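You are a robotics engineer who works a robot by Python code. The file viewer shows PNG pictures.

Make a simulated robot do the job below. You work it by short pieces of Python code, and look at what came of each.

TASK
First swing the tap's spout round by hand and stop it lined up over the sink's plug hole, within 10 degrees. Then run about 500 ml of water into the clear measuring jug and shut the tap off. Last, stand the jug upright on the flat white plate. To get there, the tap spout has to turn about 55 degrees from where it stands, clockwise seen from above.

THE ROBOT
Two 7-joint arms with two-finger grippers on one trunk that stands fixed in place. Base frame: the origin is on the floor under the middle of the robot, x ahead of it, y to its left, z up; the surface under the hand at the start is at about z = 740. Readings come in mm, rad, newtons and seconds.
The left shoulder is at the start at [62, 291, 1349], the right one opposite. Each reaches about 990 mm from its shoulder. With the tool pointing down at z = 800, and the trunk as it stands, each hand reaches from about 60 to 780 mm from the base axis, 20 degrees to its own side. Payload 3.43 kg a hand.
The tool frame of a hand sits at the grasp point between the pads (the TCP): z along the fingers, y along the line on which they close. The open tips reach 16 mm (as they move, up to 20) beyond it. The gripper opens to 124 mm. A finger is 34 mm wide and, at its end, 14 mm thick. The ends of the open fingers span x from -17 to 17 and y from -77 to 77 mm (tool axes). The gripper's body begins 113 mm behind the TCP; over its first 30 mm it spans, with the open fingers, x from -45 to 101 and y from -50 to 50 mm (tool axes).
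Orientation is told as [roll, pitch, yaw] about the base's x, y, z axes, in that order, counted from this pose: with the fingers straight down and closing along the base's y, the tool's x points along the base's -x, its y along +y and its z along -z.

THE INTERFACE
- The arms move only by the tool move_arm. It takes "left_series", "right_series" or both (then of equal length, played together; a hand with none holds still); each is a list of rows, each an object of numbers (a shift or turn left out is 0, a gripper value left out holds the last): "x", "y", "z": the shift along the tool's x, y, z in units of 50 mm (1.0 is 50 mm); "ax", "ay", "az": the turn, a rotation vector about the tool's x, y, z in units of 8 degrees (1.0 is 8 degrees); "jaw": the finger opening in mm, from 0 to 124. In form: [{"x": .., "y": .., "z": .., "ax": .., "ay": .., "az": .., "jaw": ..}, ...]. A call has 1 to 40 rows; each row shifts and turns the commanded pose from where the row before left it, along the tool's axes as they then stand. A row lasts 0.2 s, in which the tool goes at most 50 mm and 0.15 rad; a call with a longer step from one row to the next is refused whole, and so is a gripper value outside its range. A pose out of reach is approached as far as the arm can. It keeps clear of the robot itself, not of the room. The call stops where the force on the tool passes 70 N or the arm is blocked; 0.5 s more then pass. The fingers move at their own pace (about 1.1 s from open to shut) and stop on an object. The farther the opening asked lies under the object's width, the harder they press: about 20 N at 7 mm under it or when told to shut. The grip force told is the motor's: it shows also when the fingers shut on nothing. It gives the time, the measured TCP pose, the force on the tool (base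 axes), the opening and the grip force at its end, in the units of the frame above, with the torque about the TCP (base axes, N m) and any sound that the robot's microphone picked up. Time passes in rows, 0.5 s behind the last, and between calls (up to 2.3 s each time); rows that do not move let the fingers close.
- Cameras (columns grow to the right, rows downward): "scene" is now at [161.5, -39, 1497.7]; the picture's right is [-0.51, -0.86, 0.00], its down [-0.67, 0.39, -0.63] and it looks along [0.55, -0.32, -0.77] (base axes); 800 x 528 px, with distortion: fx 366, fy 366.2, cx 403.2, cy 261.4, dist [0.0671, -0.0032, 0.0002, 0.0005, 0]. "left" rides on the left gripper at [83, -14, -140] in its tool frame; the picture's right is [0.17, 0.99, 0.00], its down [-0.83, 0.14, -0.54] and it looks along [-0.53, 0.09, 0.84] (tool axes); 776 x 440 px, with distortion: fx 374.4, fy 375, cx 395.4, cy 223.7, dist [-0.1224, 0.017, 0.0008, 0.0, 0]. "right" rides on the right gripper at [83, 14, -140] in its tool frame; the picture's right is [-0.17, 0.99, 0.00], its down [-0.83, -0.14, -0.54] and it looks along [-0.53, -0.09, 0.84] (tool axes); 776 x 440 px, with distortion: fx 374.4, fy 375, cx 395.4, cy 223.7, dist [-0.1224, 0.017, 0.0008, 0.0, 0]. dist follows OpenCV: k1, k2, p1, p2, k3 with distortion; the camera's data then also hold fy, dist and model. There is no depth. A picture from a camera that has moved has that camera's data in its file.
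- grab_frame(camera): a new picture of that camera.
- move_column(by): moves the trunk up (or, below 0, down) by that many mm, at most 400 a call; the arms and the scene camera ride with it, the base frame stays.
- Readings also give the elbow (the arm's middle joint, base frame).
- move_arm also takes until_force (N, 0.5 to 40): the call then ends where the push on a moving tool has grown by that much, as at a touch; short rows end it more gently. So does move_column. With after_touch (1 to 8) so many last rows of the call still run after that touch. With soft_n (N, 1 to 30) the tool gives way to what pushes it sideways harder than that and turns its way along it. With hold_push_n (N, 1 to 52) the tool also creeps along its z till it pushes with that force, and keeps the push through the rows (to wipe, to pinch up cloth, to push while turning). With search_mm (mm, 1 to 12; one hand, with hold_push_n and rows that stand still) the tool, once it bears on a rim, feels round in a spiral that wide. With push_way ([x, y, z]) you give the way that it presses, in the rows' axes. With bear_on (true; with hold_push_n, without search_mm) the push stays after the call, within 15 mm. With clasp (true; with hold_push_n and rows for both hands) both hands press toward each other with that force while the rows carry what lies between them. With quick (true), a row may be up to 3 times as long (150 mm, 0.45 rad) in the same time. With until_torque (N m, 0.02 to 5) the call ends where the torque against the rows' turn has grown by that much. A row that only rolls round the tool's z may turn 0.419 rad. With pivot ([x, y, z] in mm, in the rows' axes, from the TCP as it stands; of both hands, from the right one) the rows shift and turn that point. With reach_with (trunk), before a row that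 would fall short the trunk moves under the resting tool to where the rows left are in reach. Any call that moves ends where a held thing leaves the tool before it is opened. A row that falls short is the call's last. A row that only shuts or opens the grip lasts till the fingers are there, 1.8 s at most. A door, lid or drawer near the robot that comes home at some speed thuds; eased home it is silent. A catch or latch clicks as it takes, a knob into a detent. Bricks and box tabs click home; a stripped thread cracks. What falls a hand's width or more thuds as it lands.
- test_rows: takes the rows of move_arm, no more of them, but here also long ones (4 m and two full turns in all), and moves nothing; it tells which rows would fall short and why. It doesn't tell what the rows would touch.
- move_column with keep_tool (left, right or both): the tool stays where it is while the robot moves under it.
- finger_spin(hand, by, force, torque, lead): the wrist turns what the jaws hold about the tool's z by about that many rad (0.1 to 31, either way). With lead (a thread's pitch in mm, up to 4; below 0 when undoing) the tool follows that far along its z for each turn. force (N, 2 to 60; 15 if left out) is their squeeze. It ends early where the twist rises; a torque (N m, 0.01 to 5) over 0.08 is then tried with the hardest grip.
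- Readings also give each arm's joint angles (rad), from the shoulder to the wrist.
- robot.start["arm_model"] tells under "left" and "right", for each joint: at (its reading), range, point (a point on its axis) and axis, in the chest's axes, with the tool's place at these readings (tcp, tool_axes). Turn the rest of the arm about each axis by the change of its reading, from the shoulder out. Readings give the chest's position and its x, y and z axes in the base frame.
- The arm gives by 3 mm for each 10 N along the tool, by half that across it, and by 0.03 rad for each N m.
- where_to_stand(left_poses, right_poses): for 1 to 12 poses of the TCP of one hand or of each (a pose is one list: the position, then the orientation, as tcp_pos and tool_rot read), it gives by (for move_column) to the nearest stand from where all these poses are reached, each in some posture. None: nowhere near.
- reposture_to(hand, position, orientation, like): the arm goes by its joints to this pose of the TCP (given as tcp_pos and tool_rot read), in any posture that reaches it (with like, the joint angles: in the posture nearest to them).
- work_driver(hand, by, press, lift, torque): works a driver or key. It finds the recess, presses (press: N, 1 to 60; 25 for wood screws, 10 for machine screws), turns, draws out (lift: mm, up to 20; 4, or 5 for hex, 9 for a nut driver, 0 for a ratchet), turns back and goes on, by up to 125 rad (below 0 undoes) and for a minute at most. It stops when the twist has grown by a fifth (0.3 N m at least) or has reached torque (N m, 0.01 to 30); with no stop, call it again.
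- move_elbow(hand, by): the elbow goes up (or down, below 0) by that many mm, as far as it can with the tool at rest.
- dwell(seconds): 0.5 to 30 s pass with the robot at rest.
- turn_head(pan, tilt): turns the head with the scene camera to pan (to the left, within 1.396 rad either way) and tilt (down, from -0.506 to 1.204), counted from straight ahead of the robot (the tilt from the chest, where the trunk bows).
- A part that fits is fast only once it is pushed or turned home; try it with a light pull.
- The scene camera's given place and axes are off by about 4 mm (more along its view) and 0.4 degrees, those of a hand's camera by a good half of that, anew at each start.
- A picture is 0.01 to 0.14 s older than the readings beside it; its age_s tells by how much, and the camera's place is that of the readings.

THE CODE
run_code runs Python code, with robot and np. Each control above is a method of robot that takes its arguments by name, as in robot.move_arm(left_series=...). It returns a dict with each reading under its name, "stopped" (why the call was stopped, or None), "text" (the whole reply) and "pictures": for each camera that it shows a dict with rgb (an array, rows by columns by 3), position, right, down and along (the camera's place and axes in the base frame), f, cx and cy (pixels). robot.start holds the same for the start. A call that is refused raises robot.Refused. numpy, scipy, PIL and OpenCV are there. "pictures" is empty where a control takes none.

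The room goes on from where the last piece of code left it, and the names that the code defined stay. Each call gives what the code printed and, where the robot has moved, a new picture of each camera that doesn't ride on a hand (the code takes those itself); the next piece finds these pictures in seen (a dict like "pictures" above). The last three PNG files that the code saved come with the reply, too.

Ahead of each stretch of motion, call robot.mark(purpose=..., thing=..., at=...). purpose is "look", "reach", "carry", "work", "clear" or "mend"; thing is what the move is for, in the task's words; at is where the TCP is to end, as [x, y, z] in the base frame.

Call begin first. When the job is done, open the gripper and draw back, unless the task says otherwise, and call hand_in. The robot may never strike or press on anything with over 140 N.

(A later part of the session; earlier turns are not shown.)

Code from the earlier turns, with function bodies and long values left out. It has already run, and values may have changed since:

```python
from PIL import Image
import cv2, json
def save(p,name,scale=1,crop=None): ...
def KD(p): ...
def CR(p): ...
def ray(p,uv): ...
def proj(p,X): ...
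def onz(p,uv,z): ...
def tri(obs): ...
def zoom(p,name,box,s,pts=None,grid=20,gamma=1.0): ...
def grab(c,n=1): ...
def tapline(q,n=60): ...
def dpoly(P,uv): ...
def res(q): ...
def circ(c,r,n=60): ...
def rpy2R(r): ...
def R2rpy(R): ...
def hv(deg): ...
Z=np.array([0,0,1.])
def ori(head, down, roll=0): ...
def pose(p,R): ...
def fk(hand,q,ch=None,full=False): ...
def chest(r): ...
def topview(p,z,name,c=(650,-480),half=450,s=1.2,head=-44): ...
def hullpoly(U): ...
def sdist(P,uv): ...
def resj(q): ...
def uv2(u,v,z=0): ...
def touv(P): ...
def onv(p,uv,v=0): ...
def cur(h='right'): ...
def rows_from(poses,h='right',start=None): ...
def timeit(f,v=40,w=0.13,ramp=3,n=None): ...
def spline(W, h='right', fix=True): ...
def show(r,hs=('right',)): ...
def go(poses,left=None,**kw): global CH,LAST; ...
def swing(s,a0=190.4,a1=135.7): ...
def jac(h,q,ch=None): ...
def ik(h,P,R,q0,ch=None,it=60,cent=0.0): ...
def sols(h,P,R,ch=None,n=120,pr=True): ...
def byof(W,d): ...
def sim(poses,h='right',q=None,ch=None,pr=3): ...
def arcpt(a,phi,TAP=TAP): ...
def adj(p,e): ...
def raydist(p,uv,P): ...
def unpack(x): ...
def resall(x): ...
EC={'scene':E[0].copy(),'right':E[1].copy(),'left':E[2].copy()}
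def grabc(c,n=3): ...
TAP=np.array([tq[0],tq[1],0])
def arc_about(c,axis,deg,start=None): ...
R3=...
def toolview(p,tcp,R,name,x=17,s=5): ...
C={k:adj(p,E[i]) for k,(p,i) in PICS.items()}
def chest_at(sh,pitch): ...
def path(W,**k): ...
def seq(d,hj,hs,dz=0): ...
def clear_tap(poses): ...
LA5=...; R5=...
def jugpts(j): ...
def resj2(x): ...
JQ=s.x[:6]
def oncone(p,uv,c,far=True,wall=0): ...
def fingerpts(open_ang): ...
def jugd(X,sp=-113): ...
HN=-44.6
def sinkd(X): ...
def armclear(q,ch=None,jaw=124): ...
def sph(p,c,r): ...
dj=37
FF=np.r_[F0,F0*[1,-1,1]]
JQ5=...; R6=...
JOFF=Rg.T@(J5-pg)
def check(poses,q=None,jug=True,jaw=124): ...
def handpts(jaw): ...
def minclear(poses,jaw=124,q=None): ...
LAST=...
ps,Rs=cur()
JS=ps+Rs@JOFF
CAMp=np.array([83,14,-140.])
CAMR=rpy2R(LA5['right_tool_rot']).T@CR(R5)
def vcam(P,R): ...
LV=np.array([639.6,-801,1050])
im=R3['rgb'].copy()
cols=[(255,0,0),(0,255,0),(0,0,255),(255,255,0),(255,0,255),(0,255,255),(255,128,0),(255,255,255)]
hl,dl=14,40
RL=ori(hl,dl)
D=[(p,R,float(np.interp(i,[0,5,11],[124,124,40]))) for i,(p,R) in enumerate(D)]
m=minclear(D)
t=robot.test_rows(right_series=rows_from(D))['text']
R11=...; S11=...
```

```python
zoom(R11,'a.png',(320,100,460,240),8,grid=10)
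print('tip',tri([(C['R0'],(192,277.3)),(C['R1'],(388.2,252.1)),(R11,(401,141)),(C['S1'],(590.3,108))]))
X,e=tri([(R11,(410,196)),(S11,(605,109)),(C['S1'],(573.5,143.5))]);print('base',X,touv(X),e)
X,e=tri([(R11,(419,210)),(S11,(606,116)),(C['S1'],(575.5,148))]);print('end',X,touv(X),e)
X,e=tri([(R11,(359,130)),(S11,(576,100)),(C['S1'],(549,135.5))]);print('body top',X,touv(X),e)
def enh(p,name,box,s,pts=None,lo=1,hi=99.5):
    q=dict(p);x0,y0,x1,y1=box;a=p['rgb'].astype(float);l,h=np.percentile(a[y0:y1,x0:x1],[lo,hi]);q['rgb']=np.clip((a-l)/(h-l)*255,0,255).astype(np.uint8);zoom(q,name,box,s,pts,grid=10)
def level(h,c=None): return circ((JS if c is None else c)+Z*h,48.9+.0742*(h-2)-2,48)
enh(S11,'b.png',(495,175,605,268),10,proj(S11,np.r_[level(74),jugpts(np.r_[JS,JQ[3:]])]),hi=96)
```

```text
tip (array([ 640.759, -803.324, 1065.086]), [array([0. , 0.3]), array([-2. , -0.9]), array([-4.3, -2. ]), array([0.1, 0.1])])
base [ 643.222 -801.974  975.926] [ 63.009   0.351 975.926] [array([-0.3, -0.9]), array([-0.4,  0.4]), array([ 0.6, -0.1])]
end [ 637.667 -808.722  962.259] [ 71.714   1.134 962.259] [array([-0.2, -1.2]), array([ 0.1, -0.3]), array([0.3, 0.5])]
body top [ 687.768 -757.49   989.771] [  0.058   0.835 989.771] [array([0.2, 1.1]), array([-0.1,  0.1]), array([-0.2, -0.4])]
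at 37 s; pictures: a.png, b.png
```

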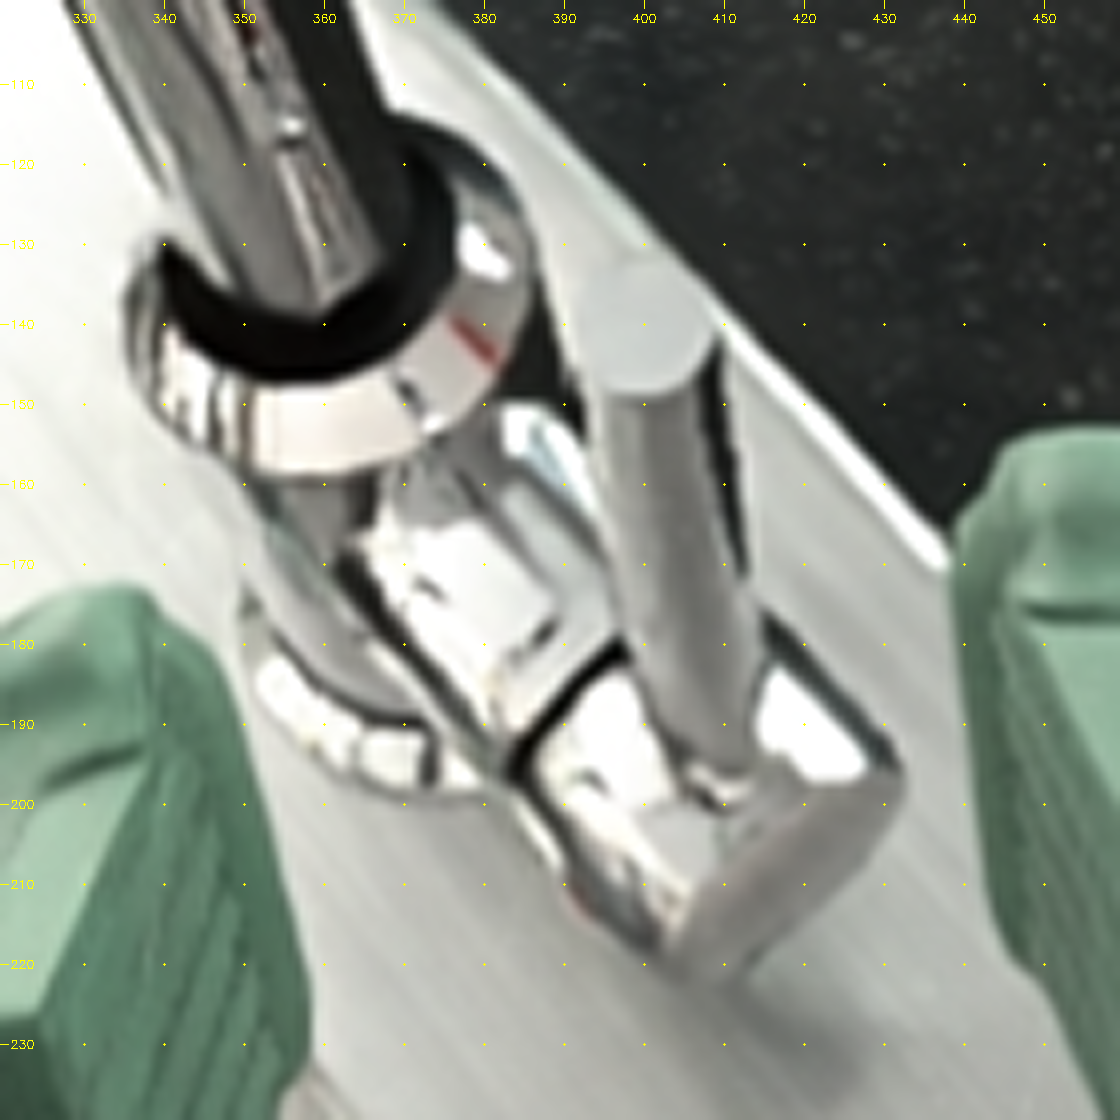

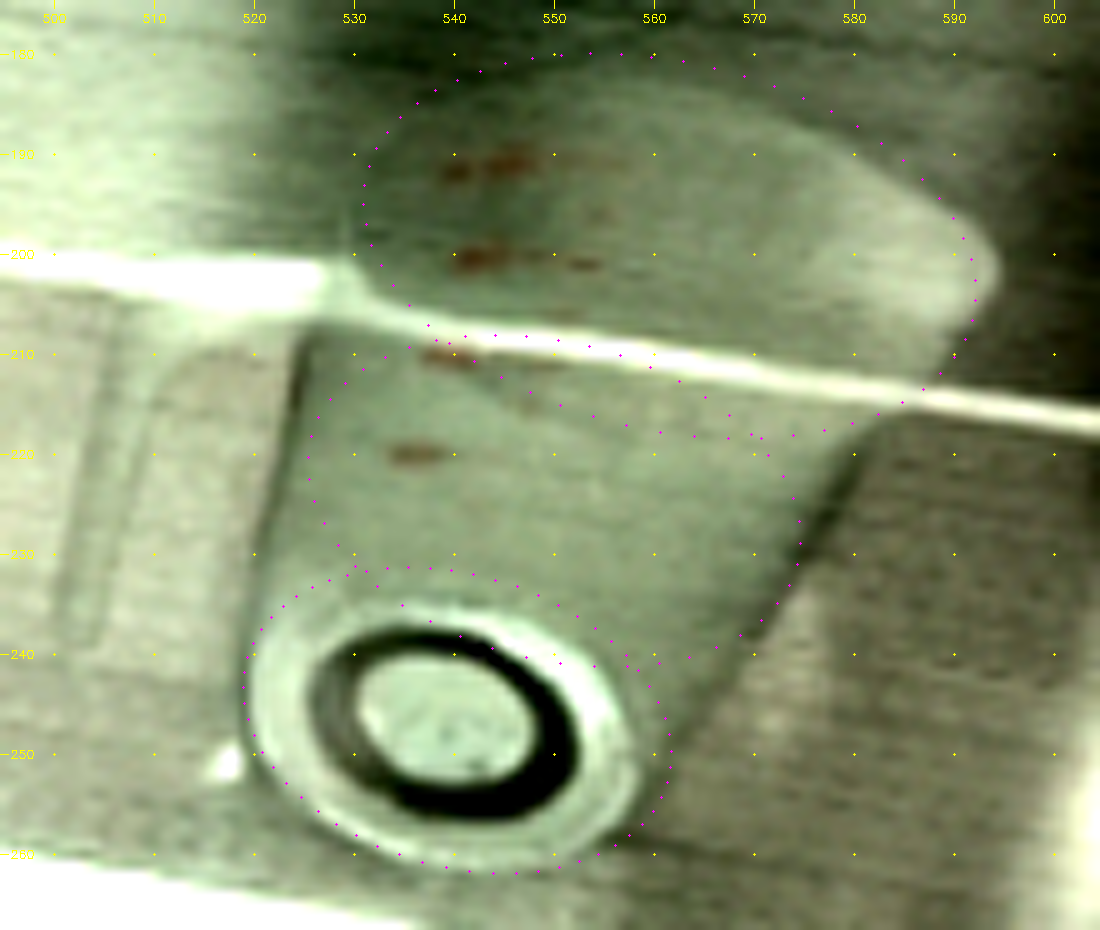

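```python
CAMp=np.array([83,12.2,-139.5])
def relcam(p,LA=None):
    LA=LA or LAST;v=vcam(np.array(LA['right_tcp_pos']),rpy2R(LA['right_tool_rot']));v['rgb']=p['rgb'];return v
v=relcam(R11);tip=onz(v,(401,141),1066);base=onz(v,(409,193),976);print(tip,base,touv(tip),touv(base))
LG=base+(tip-base)*(1049-976)/90
RL=cur()[1];LG=LG+hv(hl)*1.5
P=timeit(spline([list(cur()[0])+[hl,dl,0],list(LG)+[hl,dl,0]]),v=20,ramp=2)
P=[(p,R,j) for (p,R),j in zip(P,np.linspace(38,26,len(P)))]
robot.mark(purpose='reach',thing="tap's lever",at=[float(v) for v in LG])
go(P);print(LG)
R12=relcam(grab('right',4));S12=grabc('scene',8);LA12=LAST
p,R=cur();print('tip in tool',R.T@(onz(R12,(401,141),1066)-p))
zoom(R12,'a.png',(280,70,520,300),4,proj(R12,[p+Z*k for k in range(-70,18,3)]))
zoom(S12,'s.png',(560,30,700,140),7)
```

```text
[ 640.869 -802.965 1066.   ] [ 645.841 -798.28   976.   ] [  65.367   -0.628 1066.   ] [ 58.54   -0.378 976.   ]
t 38.1 stopped None
right [643.8, -801.8, 1048.1] [0.003, 0.876, -2.898] F [0.0, 0.5, 0.2] T [-0.01, -0.01, 0.0] w 25.6 0.0 q [-0.895, 1.751, 1.407, 0.913, -0.824, 0.555, -2.059] elbow [185.6, -664.1, 1261.0]
right joints allow a turn about the tool's z of [5.236, -1.047]
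[ 643.264 -801.717 1049.   ]
tip in tool [29.505  5.817  7.46 ]
at 38 s; pictures: scene, a.png, s.png
```

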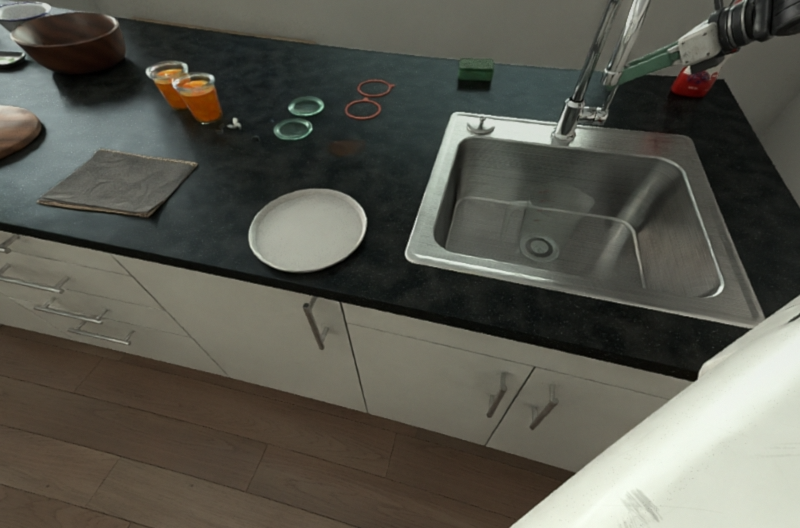

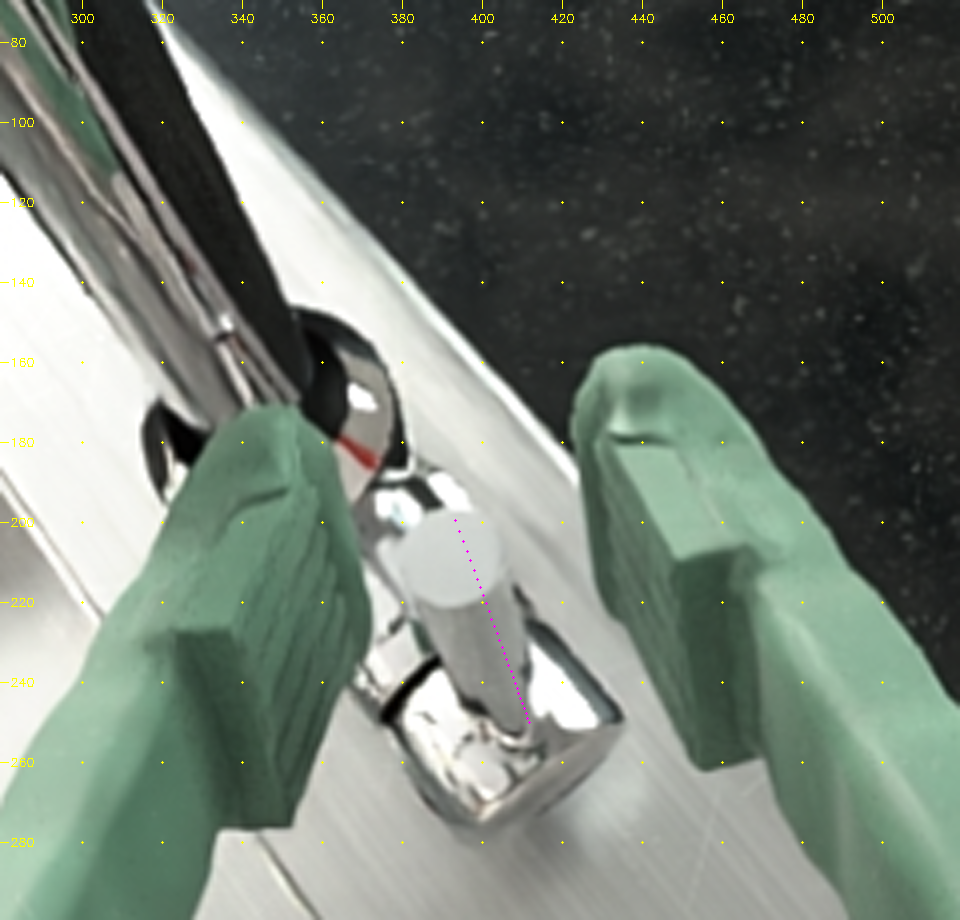

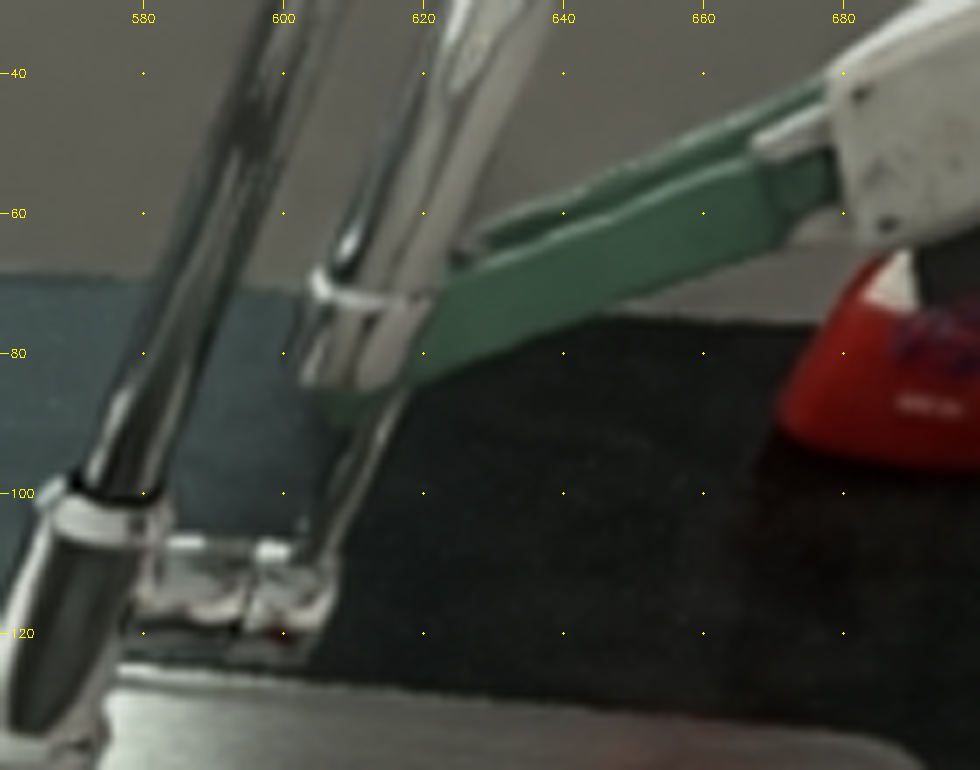

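```python
go([(*cur(),2)])
R13=relcam(grab('right',6));S13=grabc('scene',8);LA13=LAST
pl0,Rl0=cur()
zoom(R13,'a.png',(280,70,520,300),4);zoom(R13,'b.png',(0,150,400,440),3,proj(R13,np.r_[level(74),level(148)]))
print(np.abs(S13['rgb'][170:270,490:610].astype(int)-S12['rgb'][170:270,490:610]).mean())
```

```text
t 38.8 stopped None
right [643.3, -800.2, 1048.0] [0.003, 0.876, -2.898] F [-0.6, 1.3, -0.3] T [0.02, -0.02, -0.05] w 10.0 19.3 q [-0.894, 1.751, 1.407, 0.915, -0.824, 0.555, -2.059] elbow [185.6, -664.1, 1261.0]
left_mean force [0.16, 0.22, -0.06]
right_mean force [0.15, 0.62, 0.05]
right joints allow a turn about the tool's z of [5.236, -1.047]
1.3140277777777778
at 39 s; pictures: scene, a.png, b.png
```

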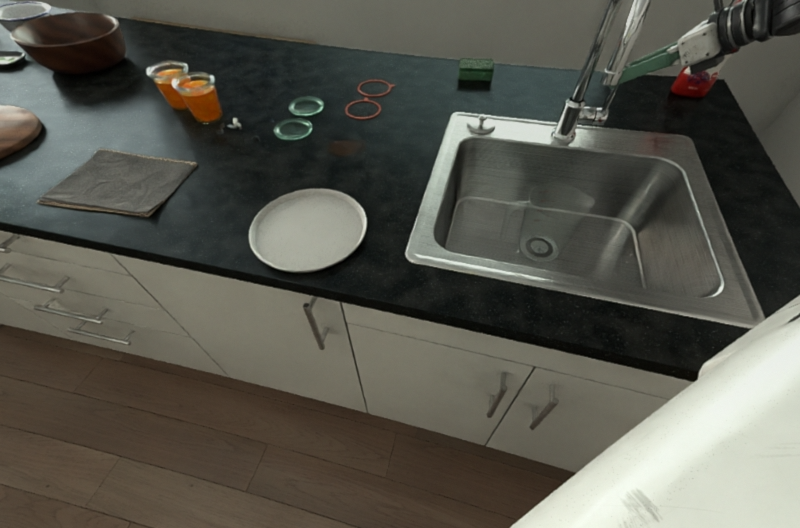

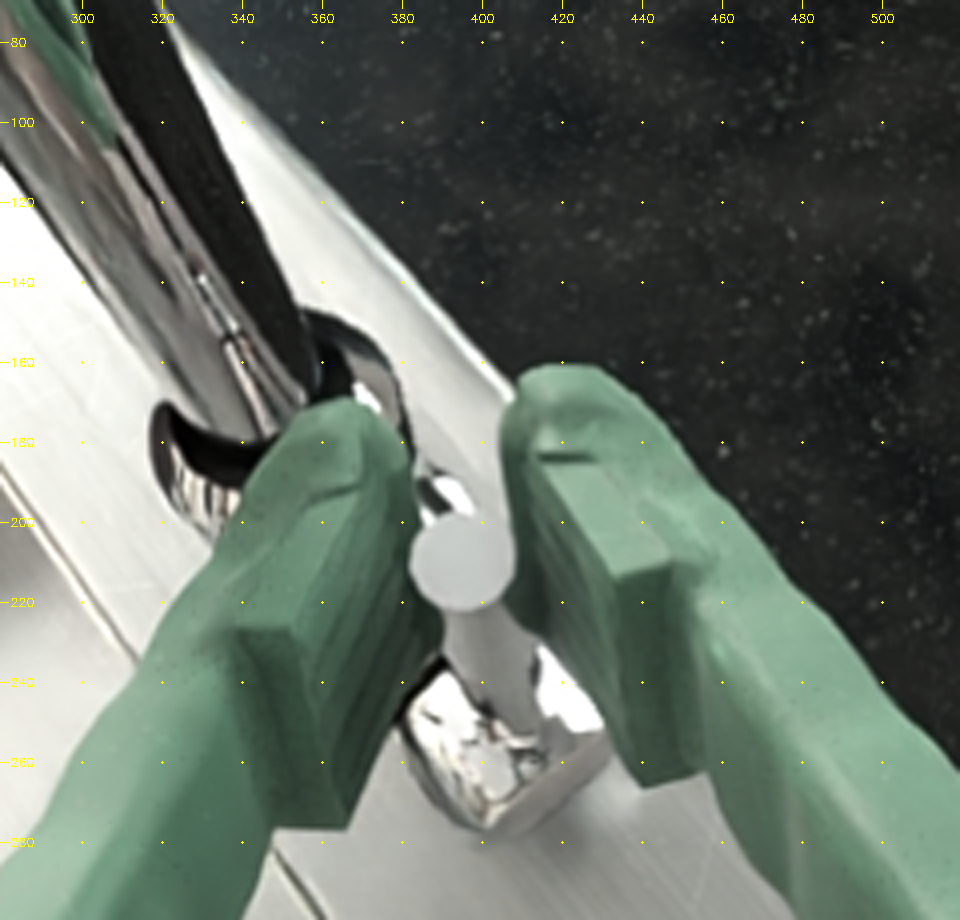

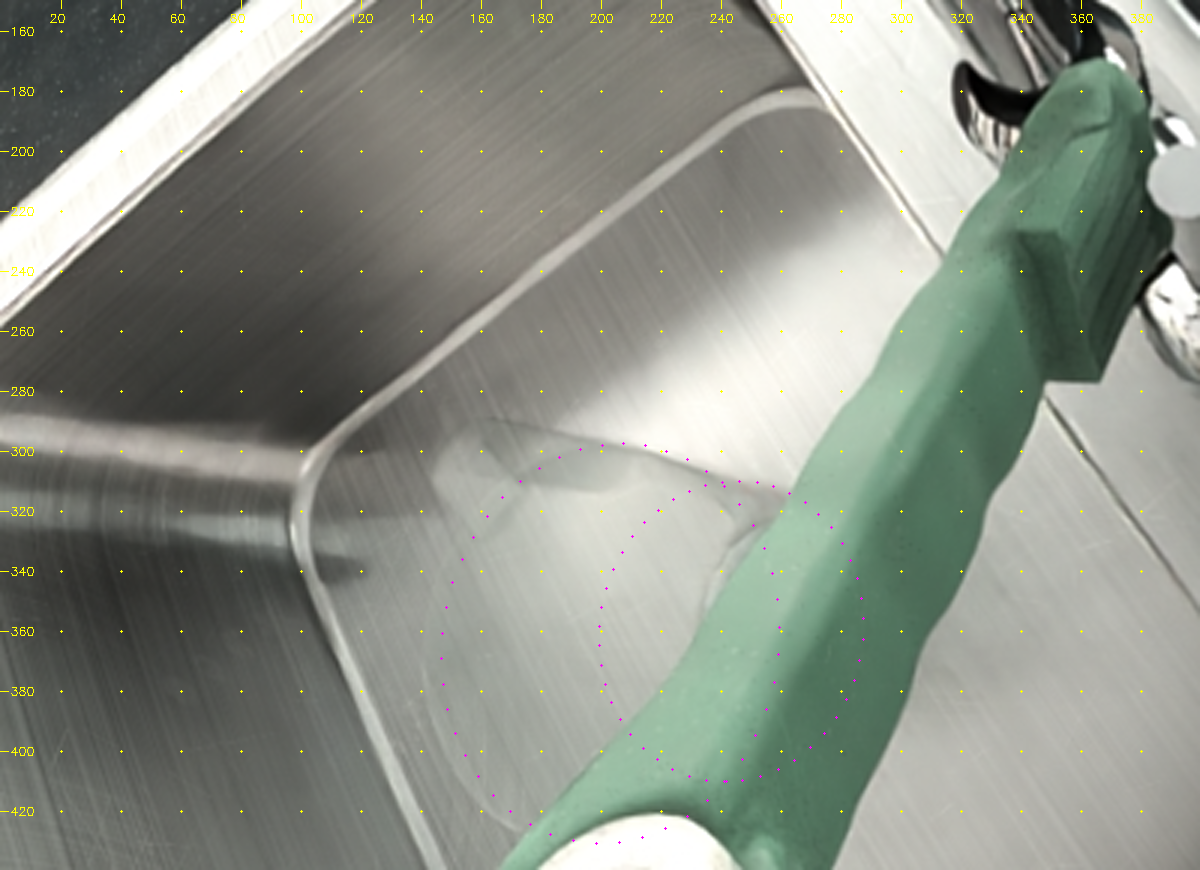

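```python
UU=hv(HN-90);VV=hv(HN)
PIVo=TAP+UU*50+Z*962;PIVf=TAP+UU*60+Z*962
f=arc_about(PIVo,VV,4)
P=[f(s) for s in np.linspace(0,1,8)[1:]];print(touv(P[-1][0])-touv(pl0))
robot.mark(purpose='work',thing="tap's lever",at=[float(v) for v in P[-1][0]])
go(P,until_force=6)
F=np.array(LAST['right_ft_force']);print('Fuv',F@UU,F@VV,F[2],touv(cur()[0])-touv(pl0))
R14=relcam(grab('right',1));S14=grabc('scene',1)
zoom(R14,'a.png',(280,70,520,300),4);zoom(S14,'s.png',(480,40,720,280),4)
```

```text
[ 5.971 -0.    -1.025]
t 40.2 stopped stopped in row 4 (right hand): the force on the tool changed by as much as was asked; the commanded pose now lies on the row's line, as far along as the tool got
right [643.2, -800.4, 1048.0] [-0.019, 0.895, -2.909] F [0.5, 0.8, 0.1] T [0.02, -0.04, -0.02] w 10.0 19.9 q [-0.813, 1.744, 1.271, 0.927, -0.75, 0.604, -2.004] elbow [181.6, -663.1, 1265.5]
right joints allow a turn about the tool's z of [5.061, -1.047]
stopped in row 4 (right hand) the force on the tool changed by as much as was asked; the commanded pose now lies on the row's line, as far along as the tool got
Fuv -0.9206973632903784 -0.2057094194006317 0.1 [0.213 0.069 0.   ]
at 40 s; pictures: scene, a.png, s.png
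```

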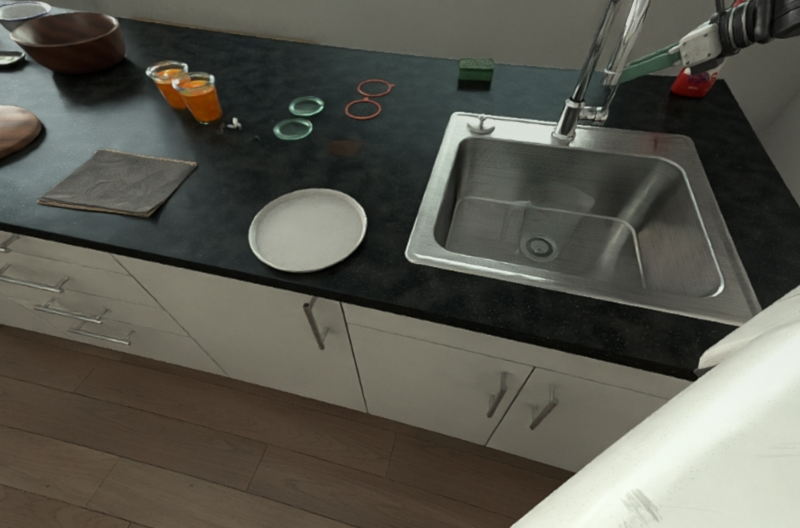

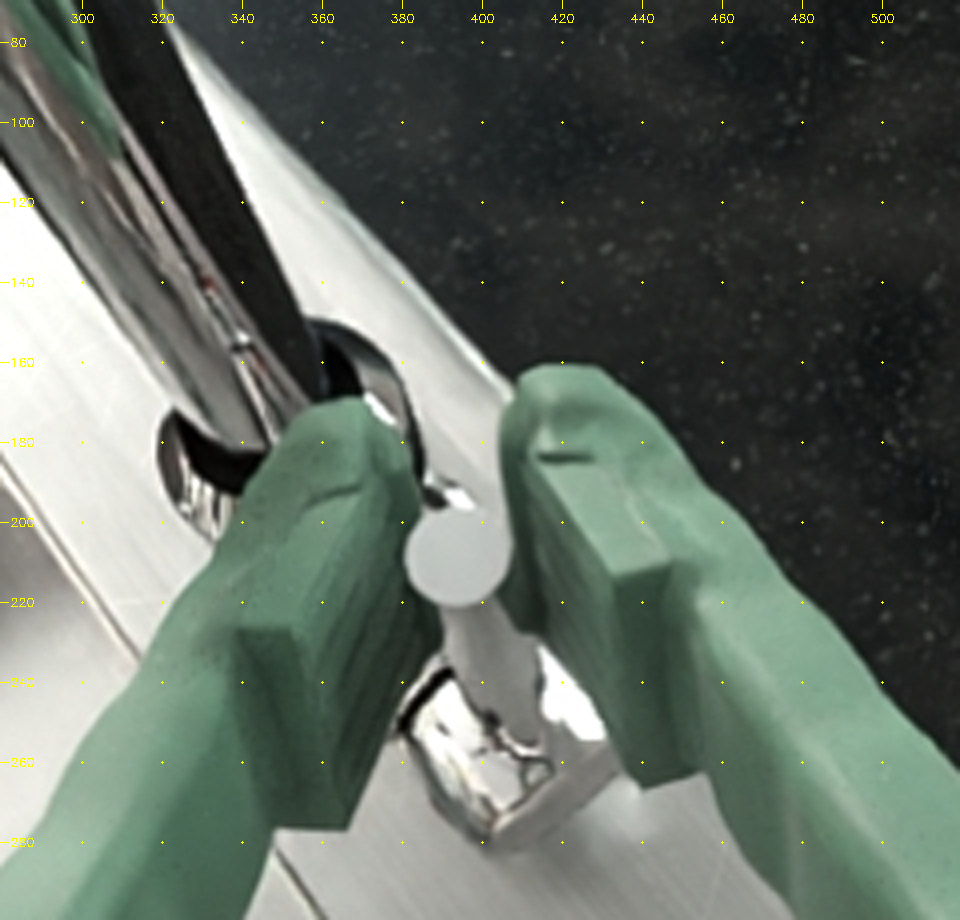

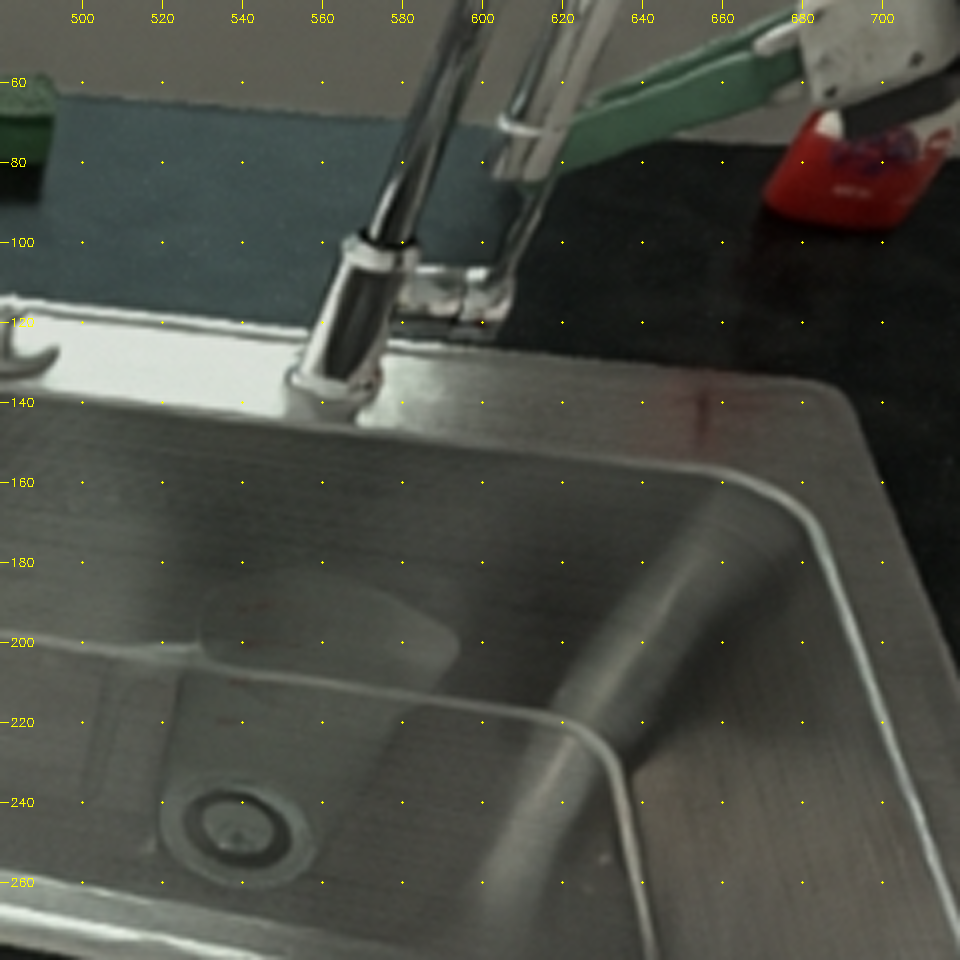

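```python
def leverpose(a): return arc_about(PIVf,UU,a,(pl0,Rl0))(1)
def leverang():
    u=touv(cur()[0])-touv(PIVf);u0=touv(pl0)-touv(PIVf);return np.degrees(np.arctan2(-u[1],u[2])-np.arctan2(-u0[1],u0[2]))
P=[leverpose(a) for a in np.linspace(0,9,7)[1:]];print(touv(P[-1][0])-touv(pl0))
robot.mark(purpose='work',thing="tap's lever",at=[float(v) for v in P[-1][0]])
go(P,until_force=7)
LOG=[]
def look():
    F=np.array(LAST['right_ft_force']);print('Fuv',F@UU,F@VV,F[2],'ang',leverang())
    s=grabc('scene',1);r=relcam(grab('right',1));LOG.append((LAST['clock'],leverang(),s,r))
    zoom(r,'a.png',(0,120,460,440),3);zoom(s,'s.png',(480,40,720,280),5,gamma=.7)
look()
```

```text
[  0.    -13.443  -1.19 ]
t 41.4 stopped stopped in row 3 (right hand): the force on the tool changed by as much as was asked; the commanded pose now lies on the row's line, as far along as the tool got
right [646.1, -797.6, 1048.5] [0.066, 0.904, -2.852] F [7.6, 3.1, 1.0] T [0.06, -0.09, -0.02] w 4.7 18.6 q [-0.81, 1.707, 1.276, 1.014, -0.707, 0.525, -1.995] elbow [165.2, -666.5, 1264.3]
right joints allow a turn about the tool's z of [5.061, -1.047]
stopped in row 3 (right hand) the force on the tool changed by as much as was asked; the commanded pose now lies on the row's line, as far along as the tool got
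Fuv -7.543643945335323 3.23472348524657 1.0 ang -0.11455084363997133
at 41 s; pictures: scene, a.png, s.png
```

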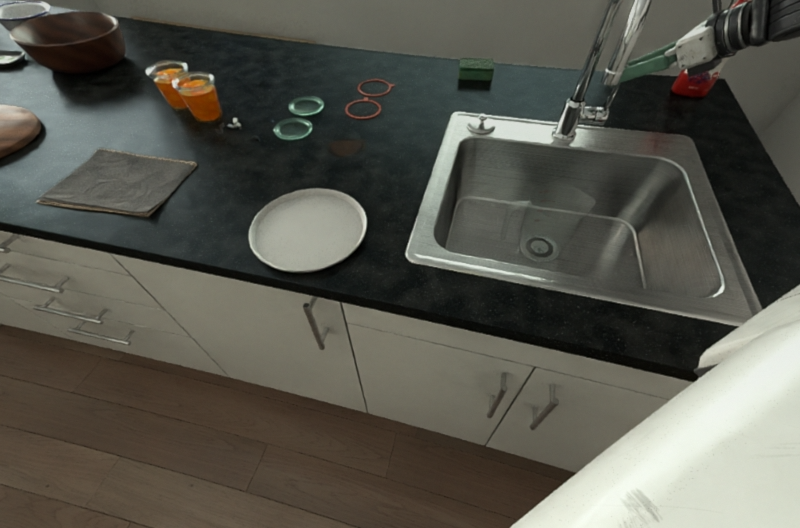

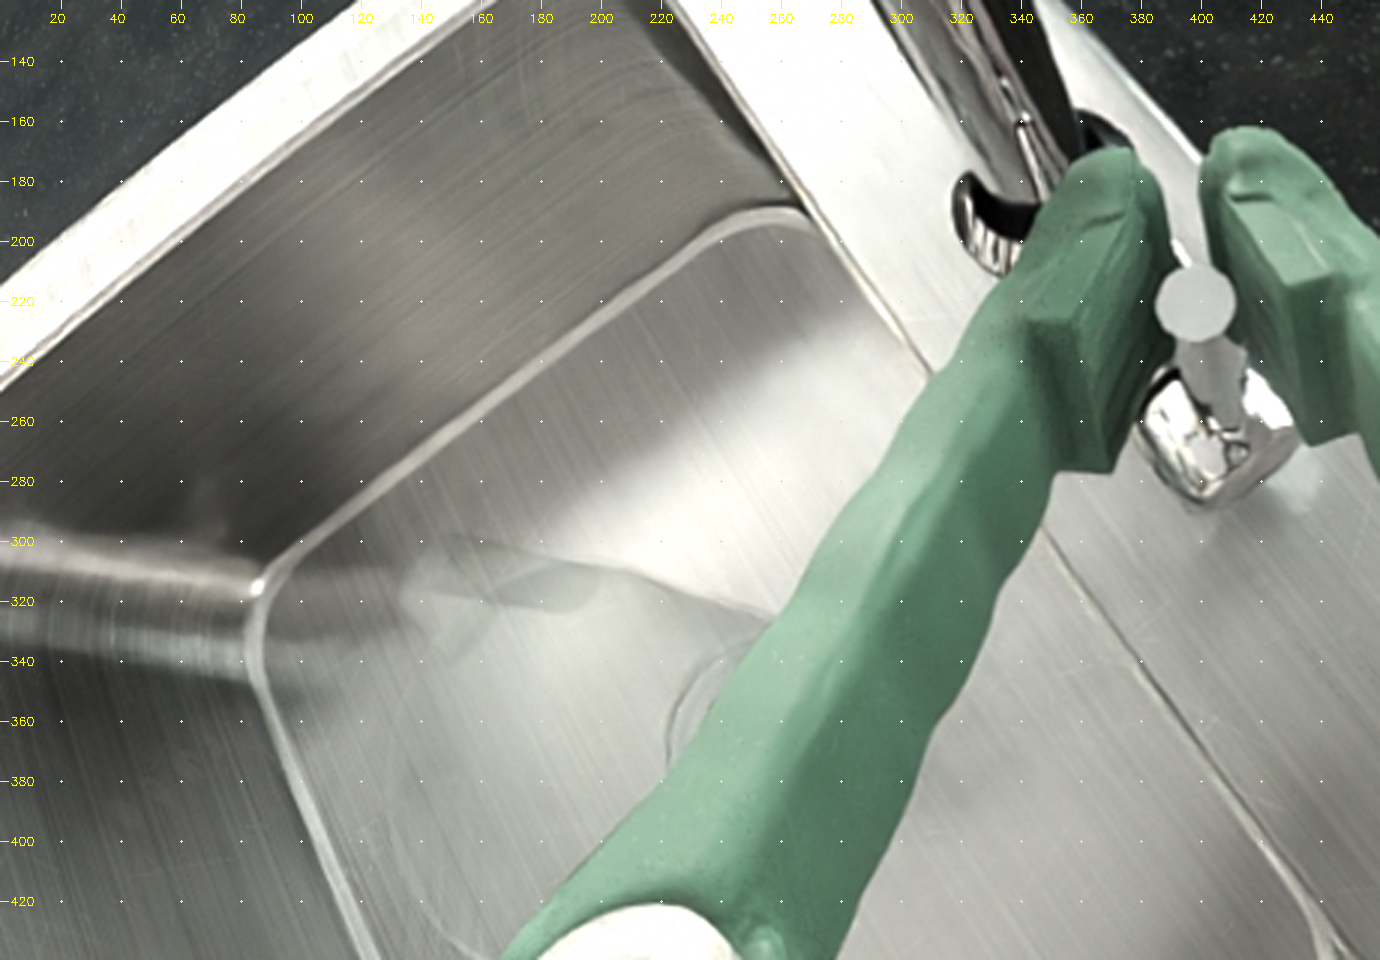

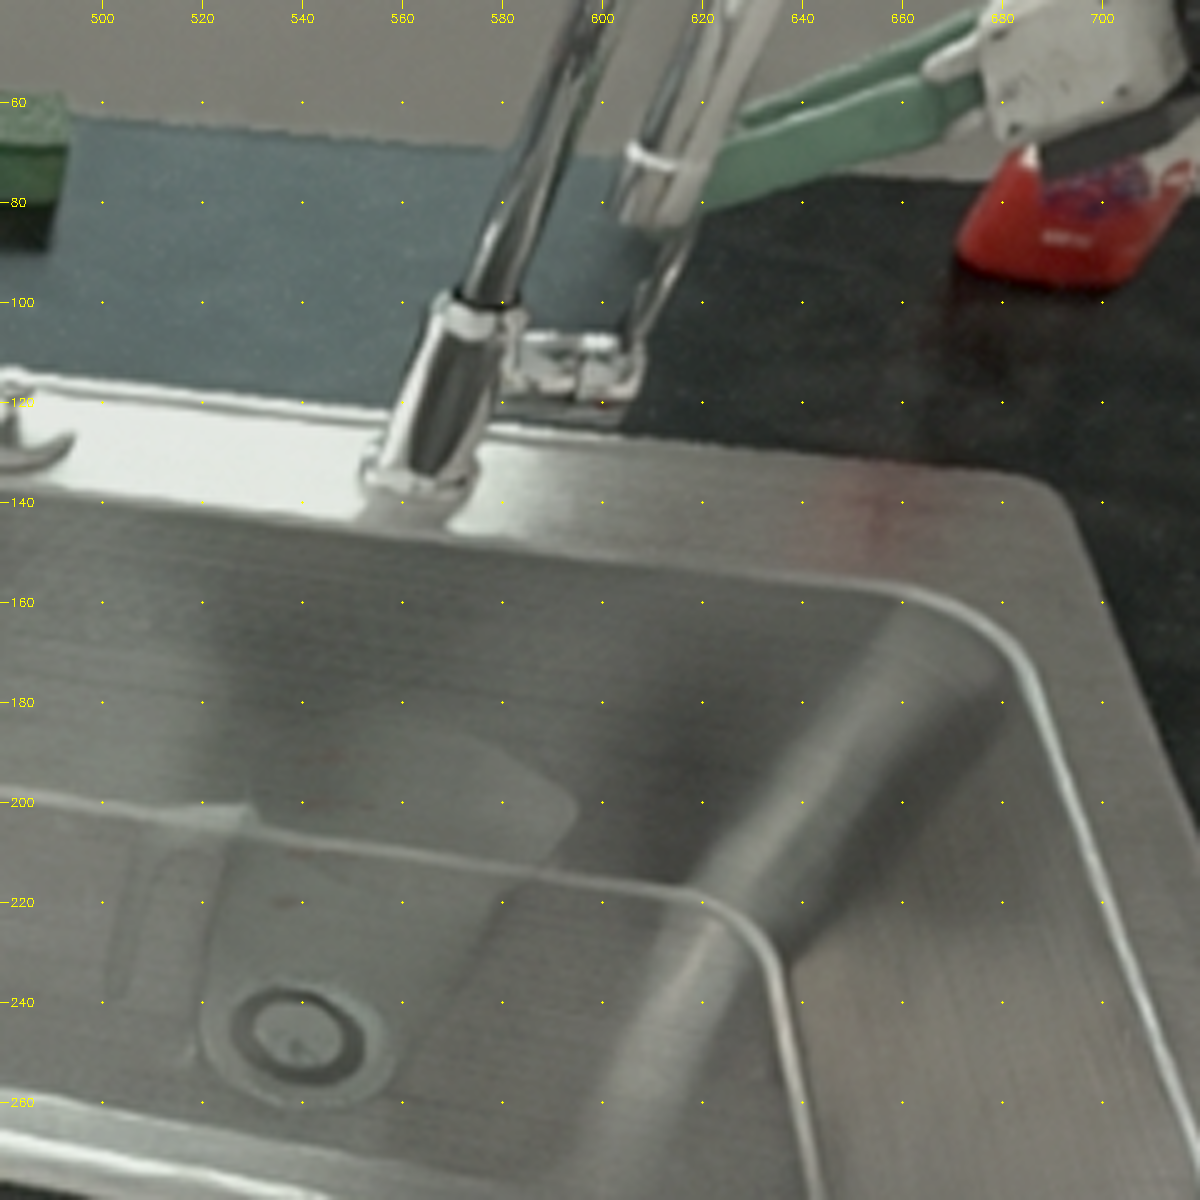

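```python
R15=relcam(grab('right',4));S15=grabc('scene',6);LA15=LAST
def rect(p,z,c,half=45,s=9):
    n=int(2*half*s);u=np.arange(n)/s-half;U,V=np.meshgrid(u,u)
    X=TAP+(c[0]+U[...,None])*UU+(c[1]-V[...,None])*VV+Z*z
    M=proj(p,X.reshape(-1,3)).reshape(n,n,2).astype(np.float32)
    im=cv2.remap(p['rgb'],M[...,0],M[...,1],cv2.INTER_CUBIC)
    for a in range(-half+half%5,half,5):
        cv2.putText(im,str(a+c[0]),(int((a+half)*s)-8,12),0,.35,(255,255,0),1);cv2.putText(im,str(c[1]-a),(2,int((a+half)*s)+4),0,.35,(255,255,0),1)
        for b in range(-half+half%5,half,5): cv2.circle(im,(int((a+half)*s),int((b+half)*s)),1,(255,0,0),-1)
    return im
Image.fromarray(np.vstack([np.hstack([rect(p,z,(60,0),25) for p in (R12,R14,R15)]) for z in (1066,972)])).save('a.png')
Image.fromarray(np.hstack([cv2.resize((255*(p['rgb'][55:130,585:640]/255.)**.7).astype(np.uint8),None,fx=9,fy=9,interpolation=cv2.INTER_CUBIC) for p in (S12,S14,S15)])).save('b.png')
```

```text
at 41 s; pictures: a.png, b.png
```

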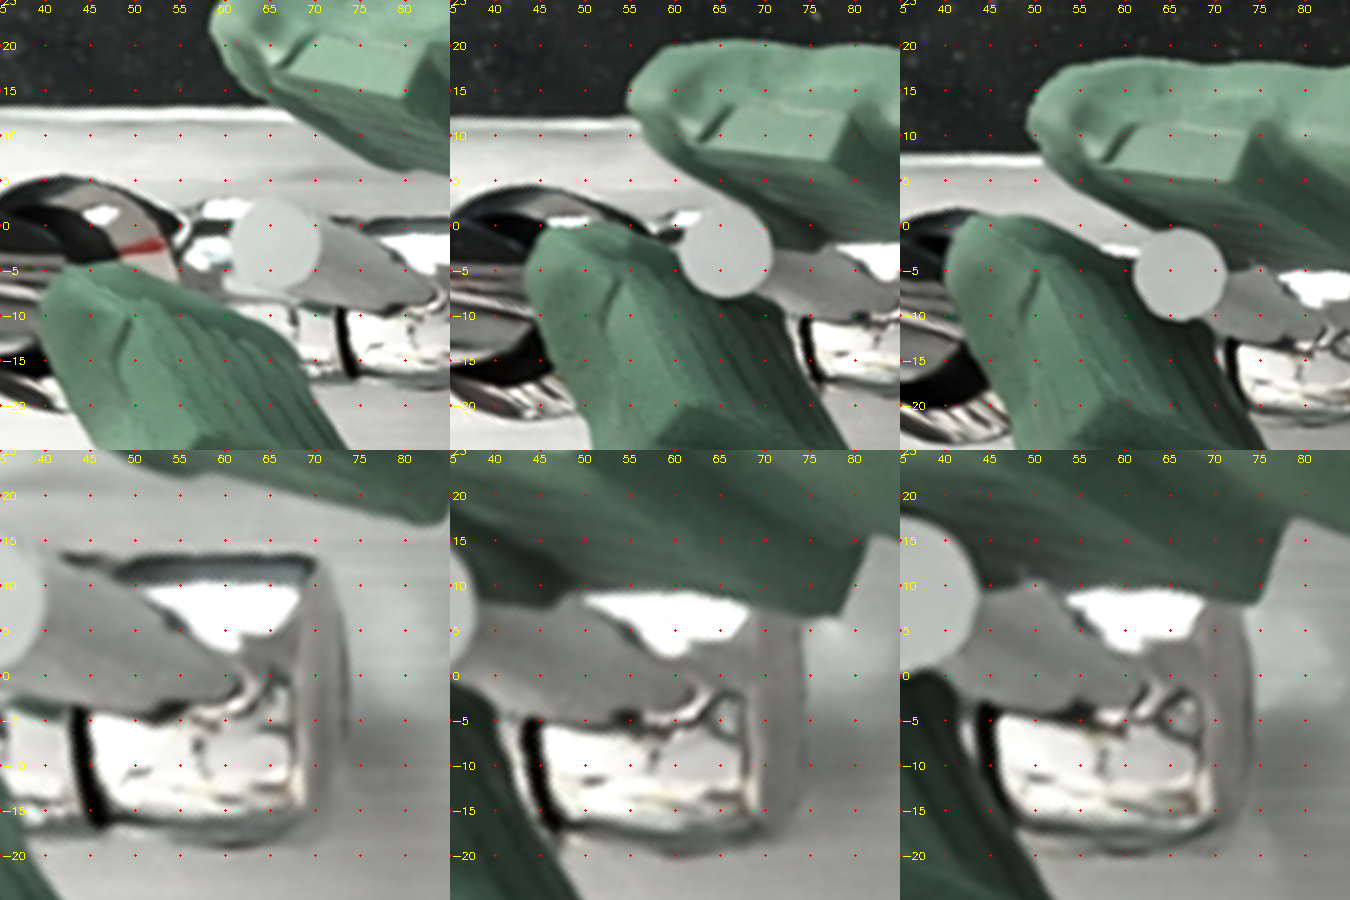

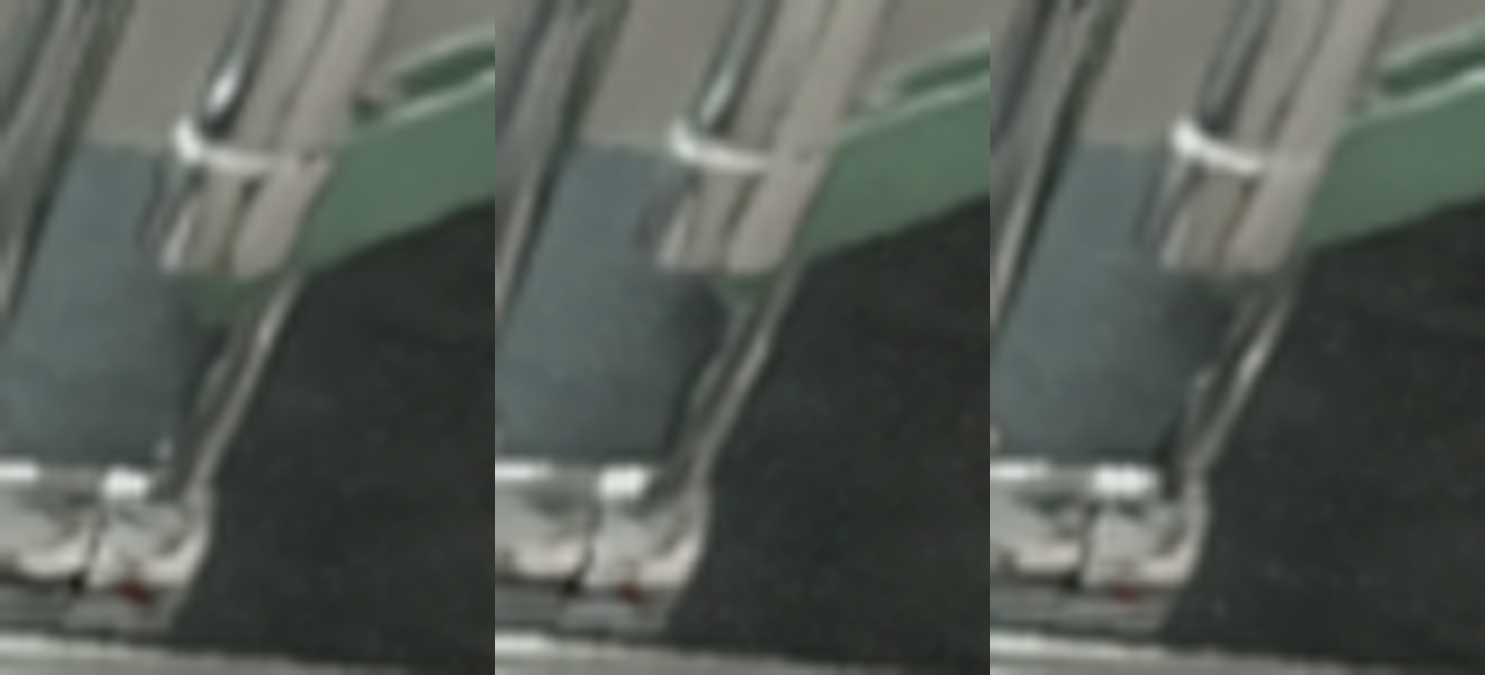

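```python
pl0,Rl0=arc_about(PIVf,UU,-1.5)(1)
P=[leverpose(a) for a in np.linspace(1.5,9.5,6)[1:]]
robot.mark(purpose='work',thing="tap's lever",at=[float(v) for v in P[-1][0]])
go(P,until_force=10)
look()
```

```text
t 42.9 stopped None
right [639.4, -789.9, 1048.1] [0.289, 0.971, -2.669] F [10.7, 1.0, 1.0] T [-0.01, -0.13, 0.0] w 4.5 18.1 q [-0.833, 1.585, 1.265, 1.23, -0.517, 0.394, -1.988] elbow [120.2, -675.0, 1254.1]
right joints allow a turn about the tool's z of [4.887, -0.873]
Fuv -8.225063713039233 6.9165256391085 1.0 ang 8.236685399725193
at 43 s; pictures: scene, a.png, s.png
```

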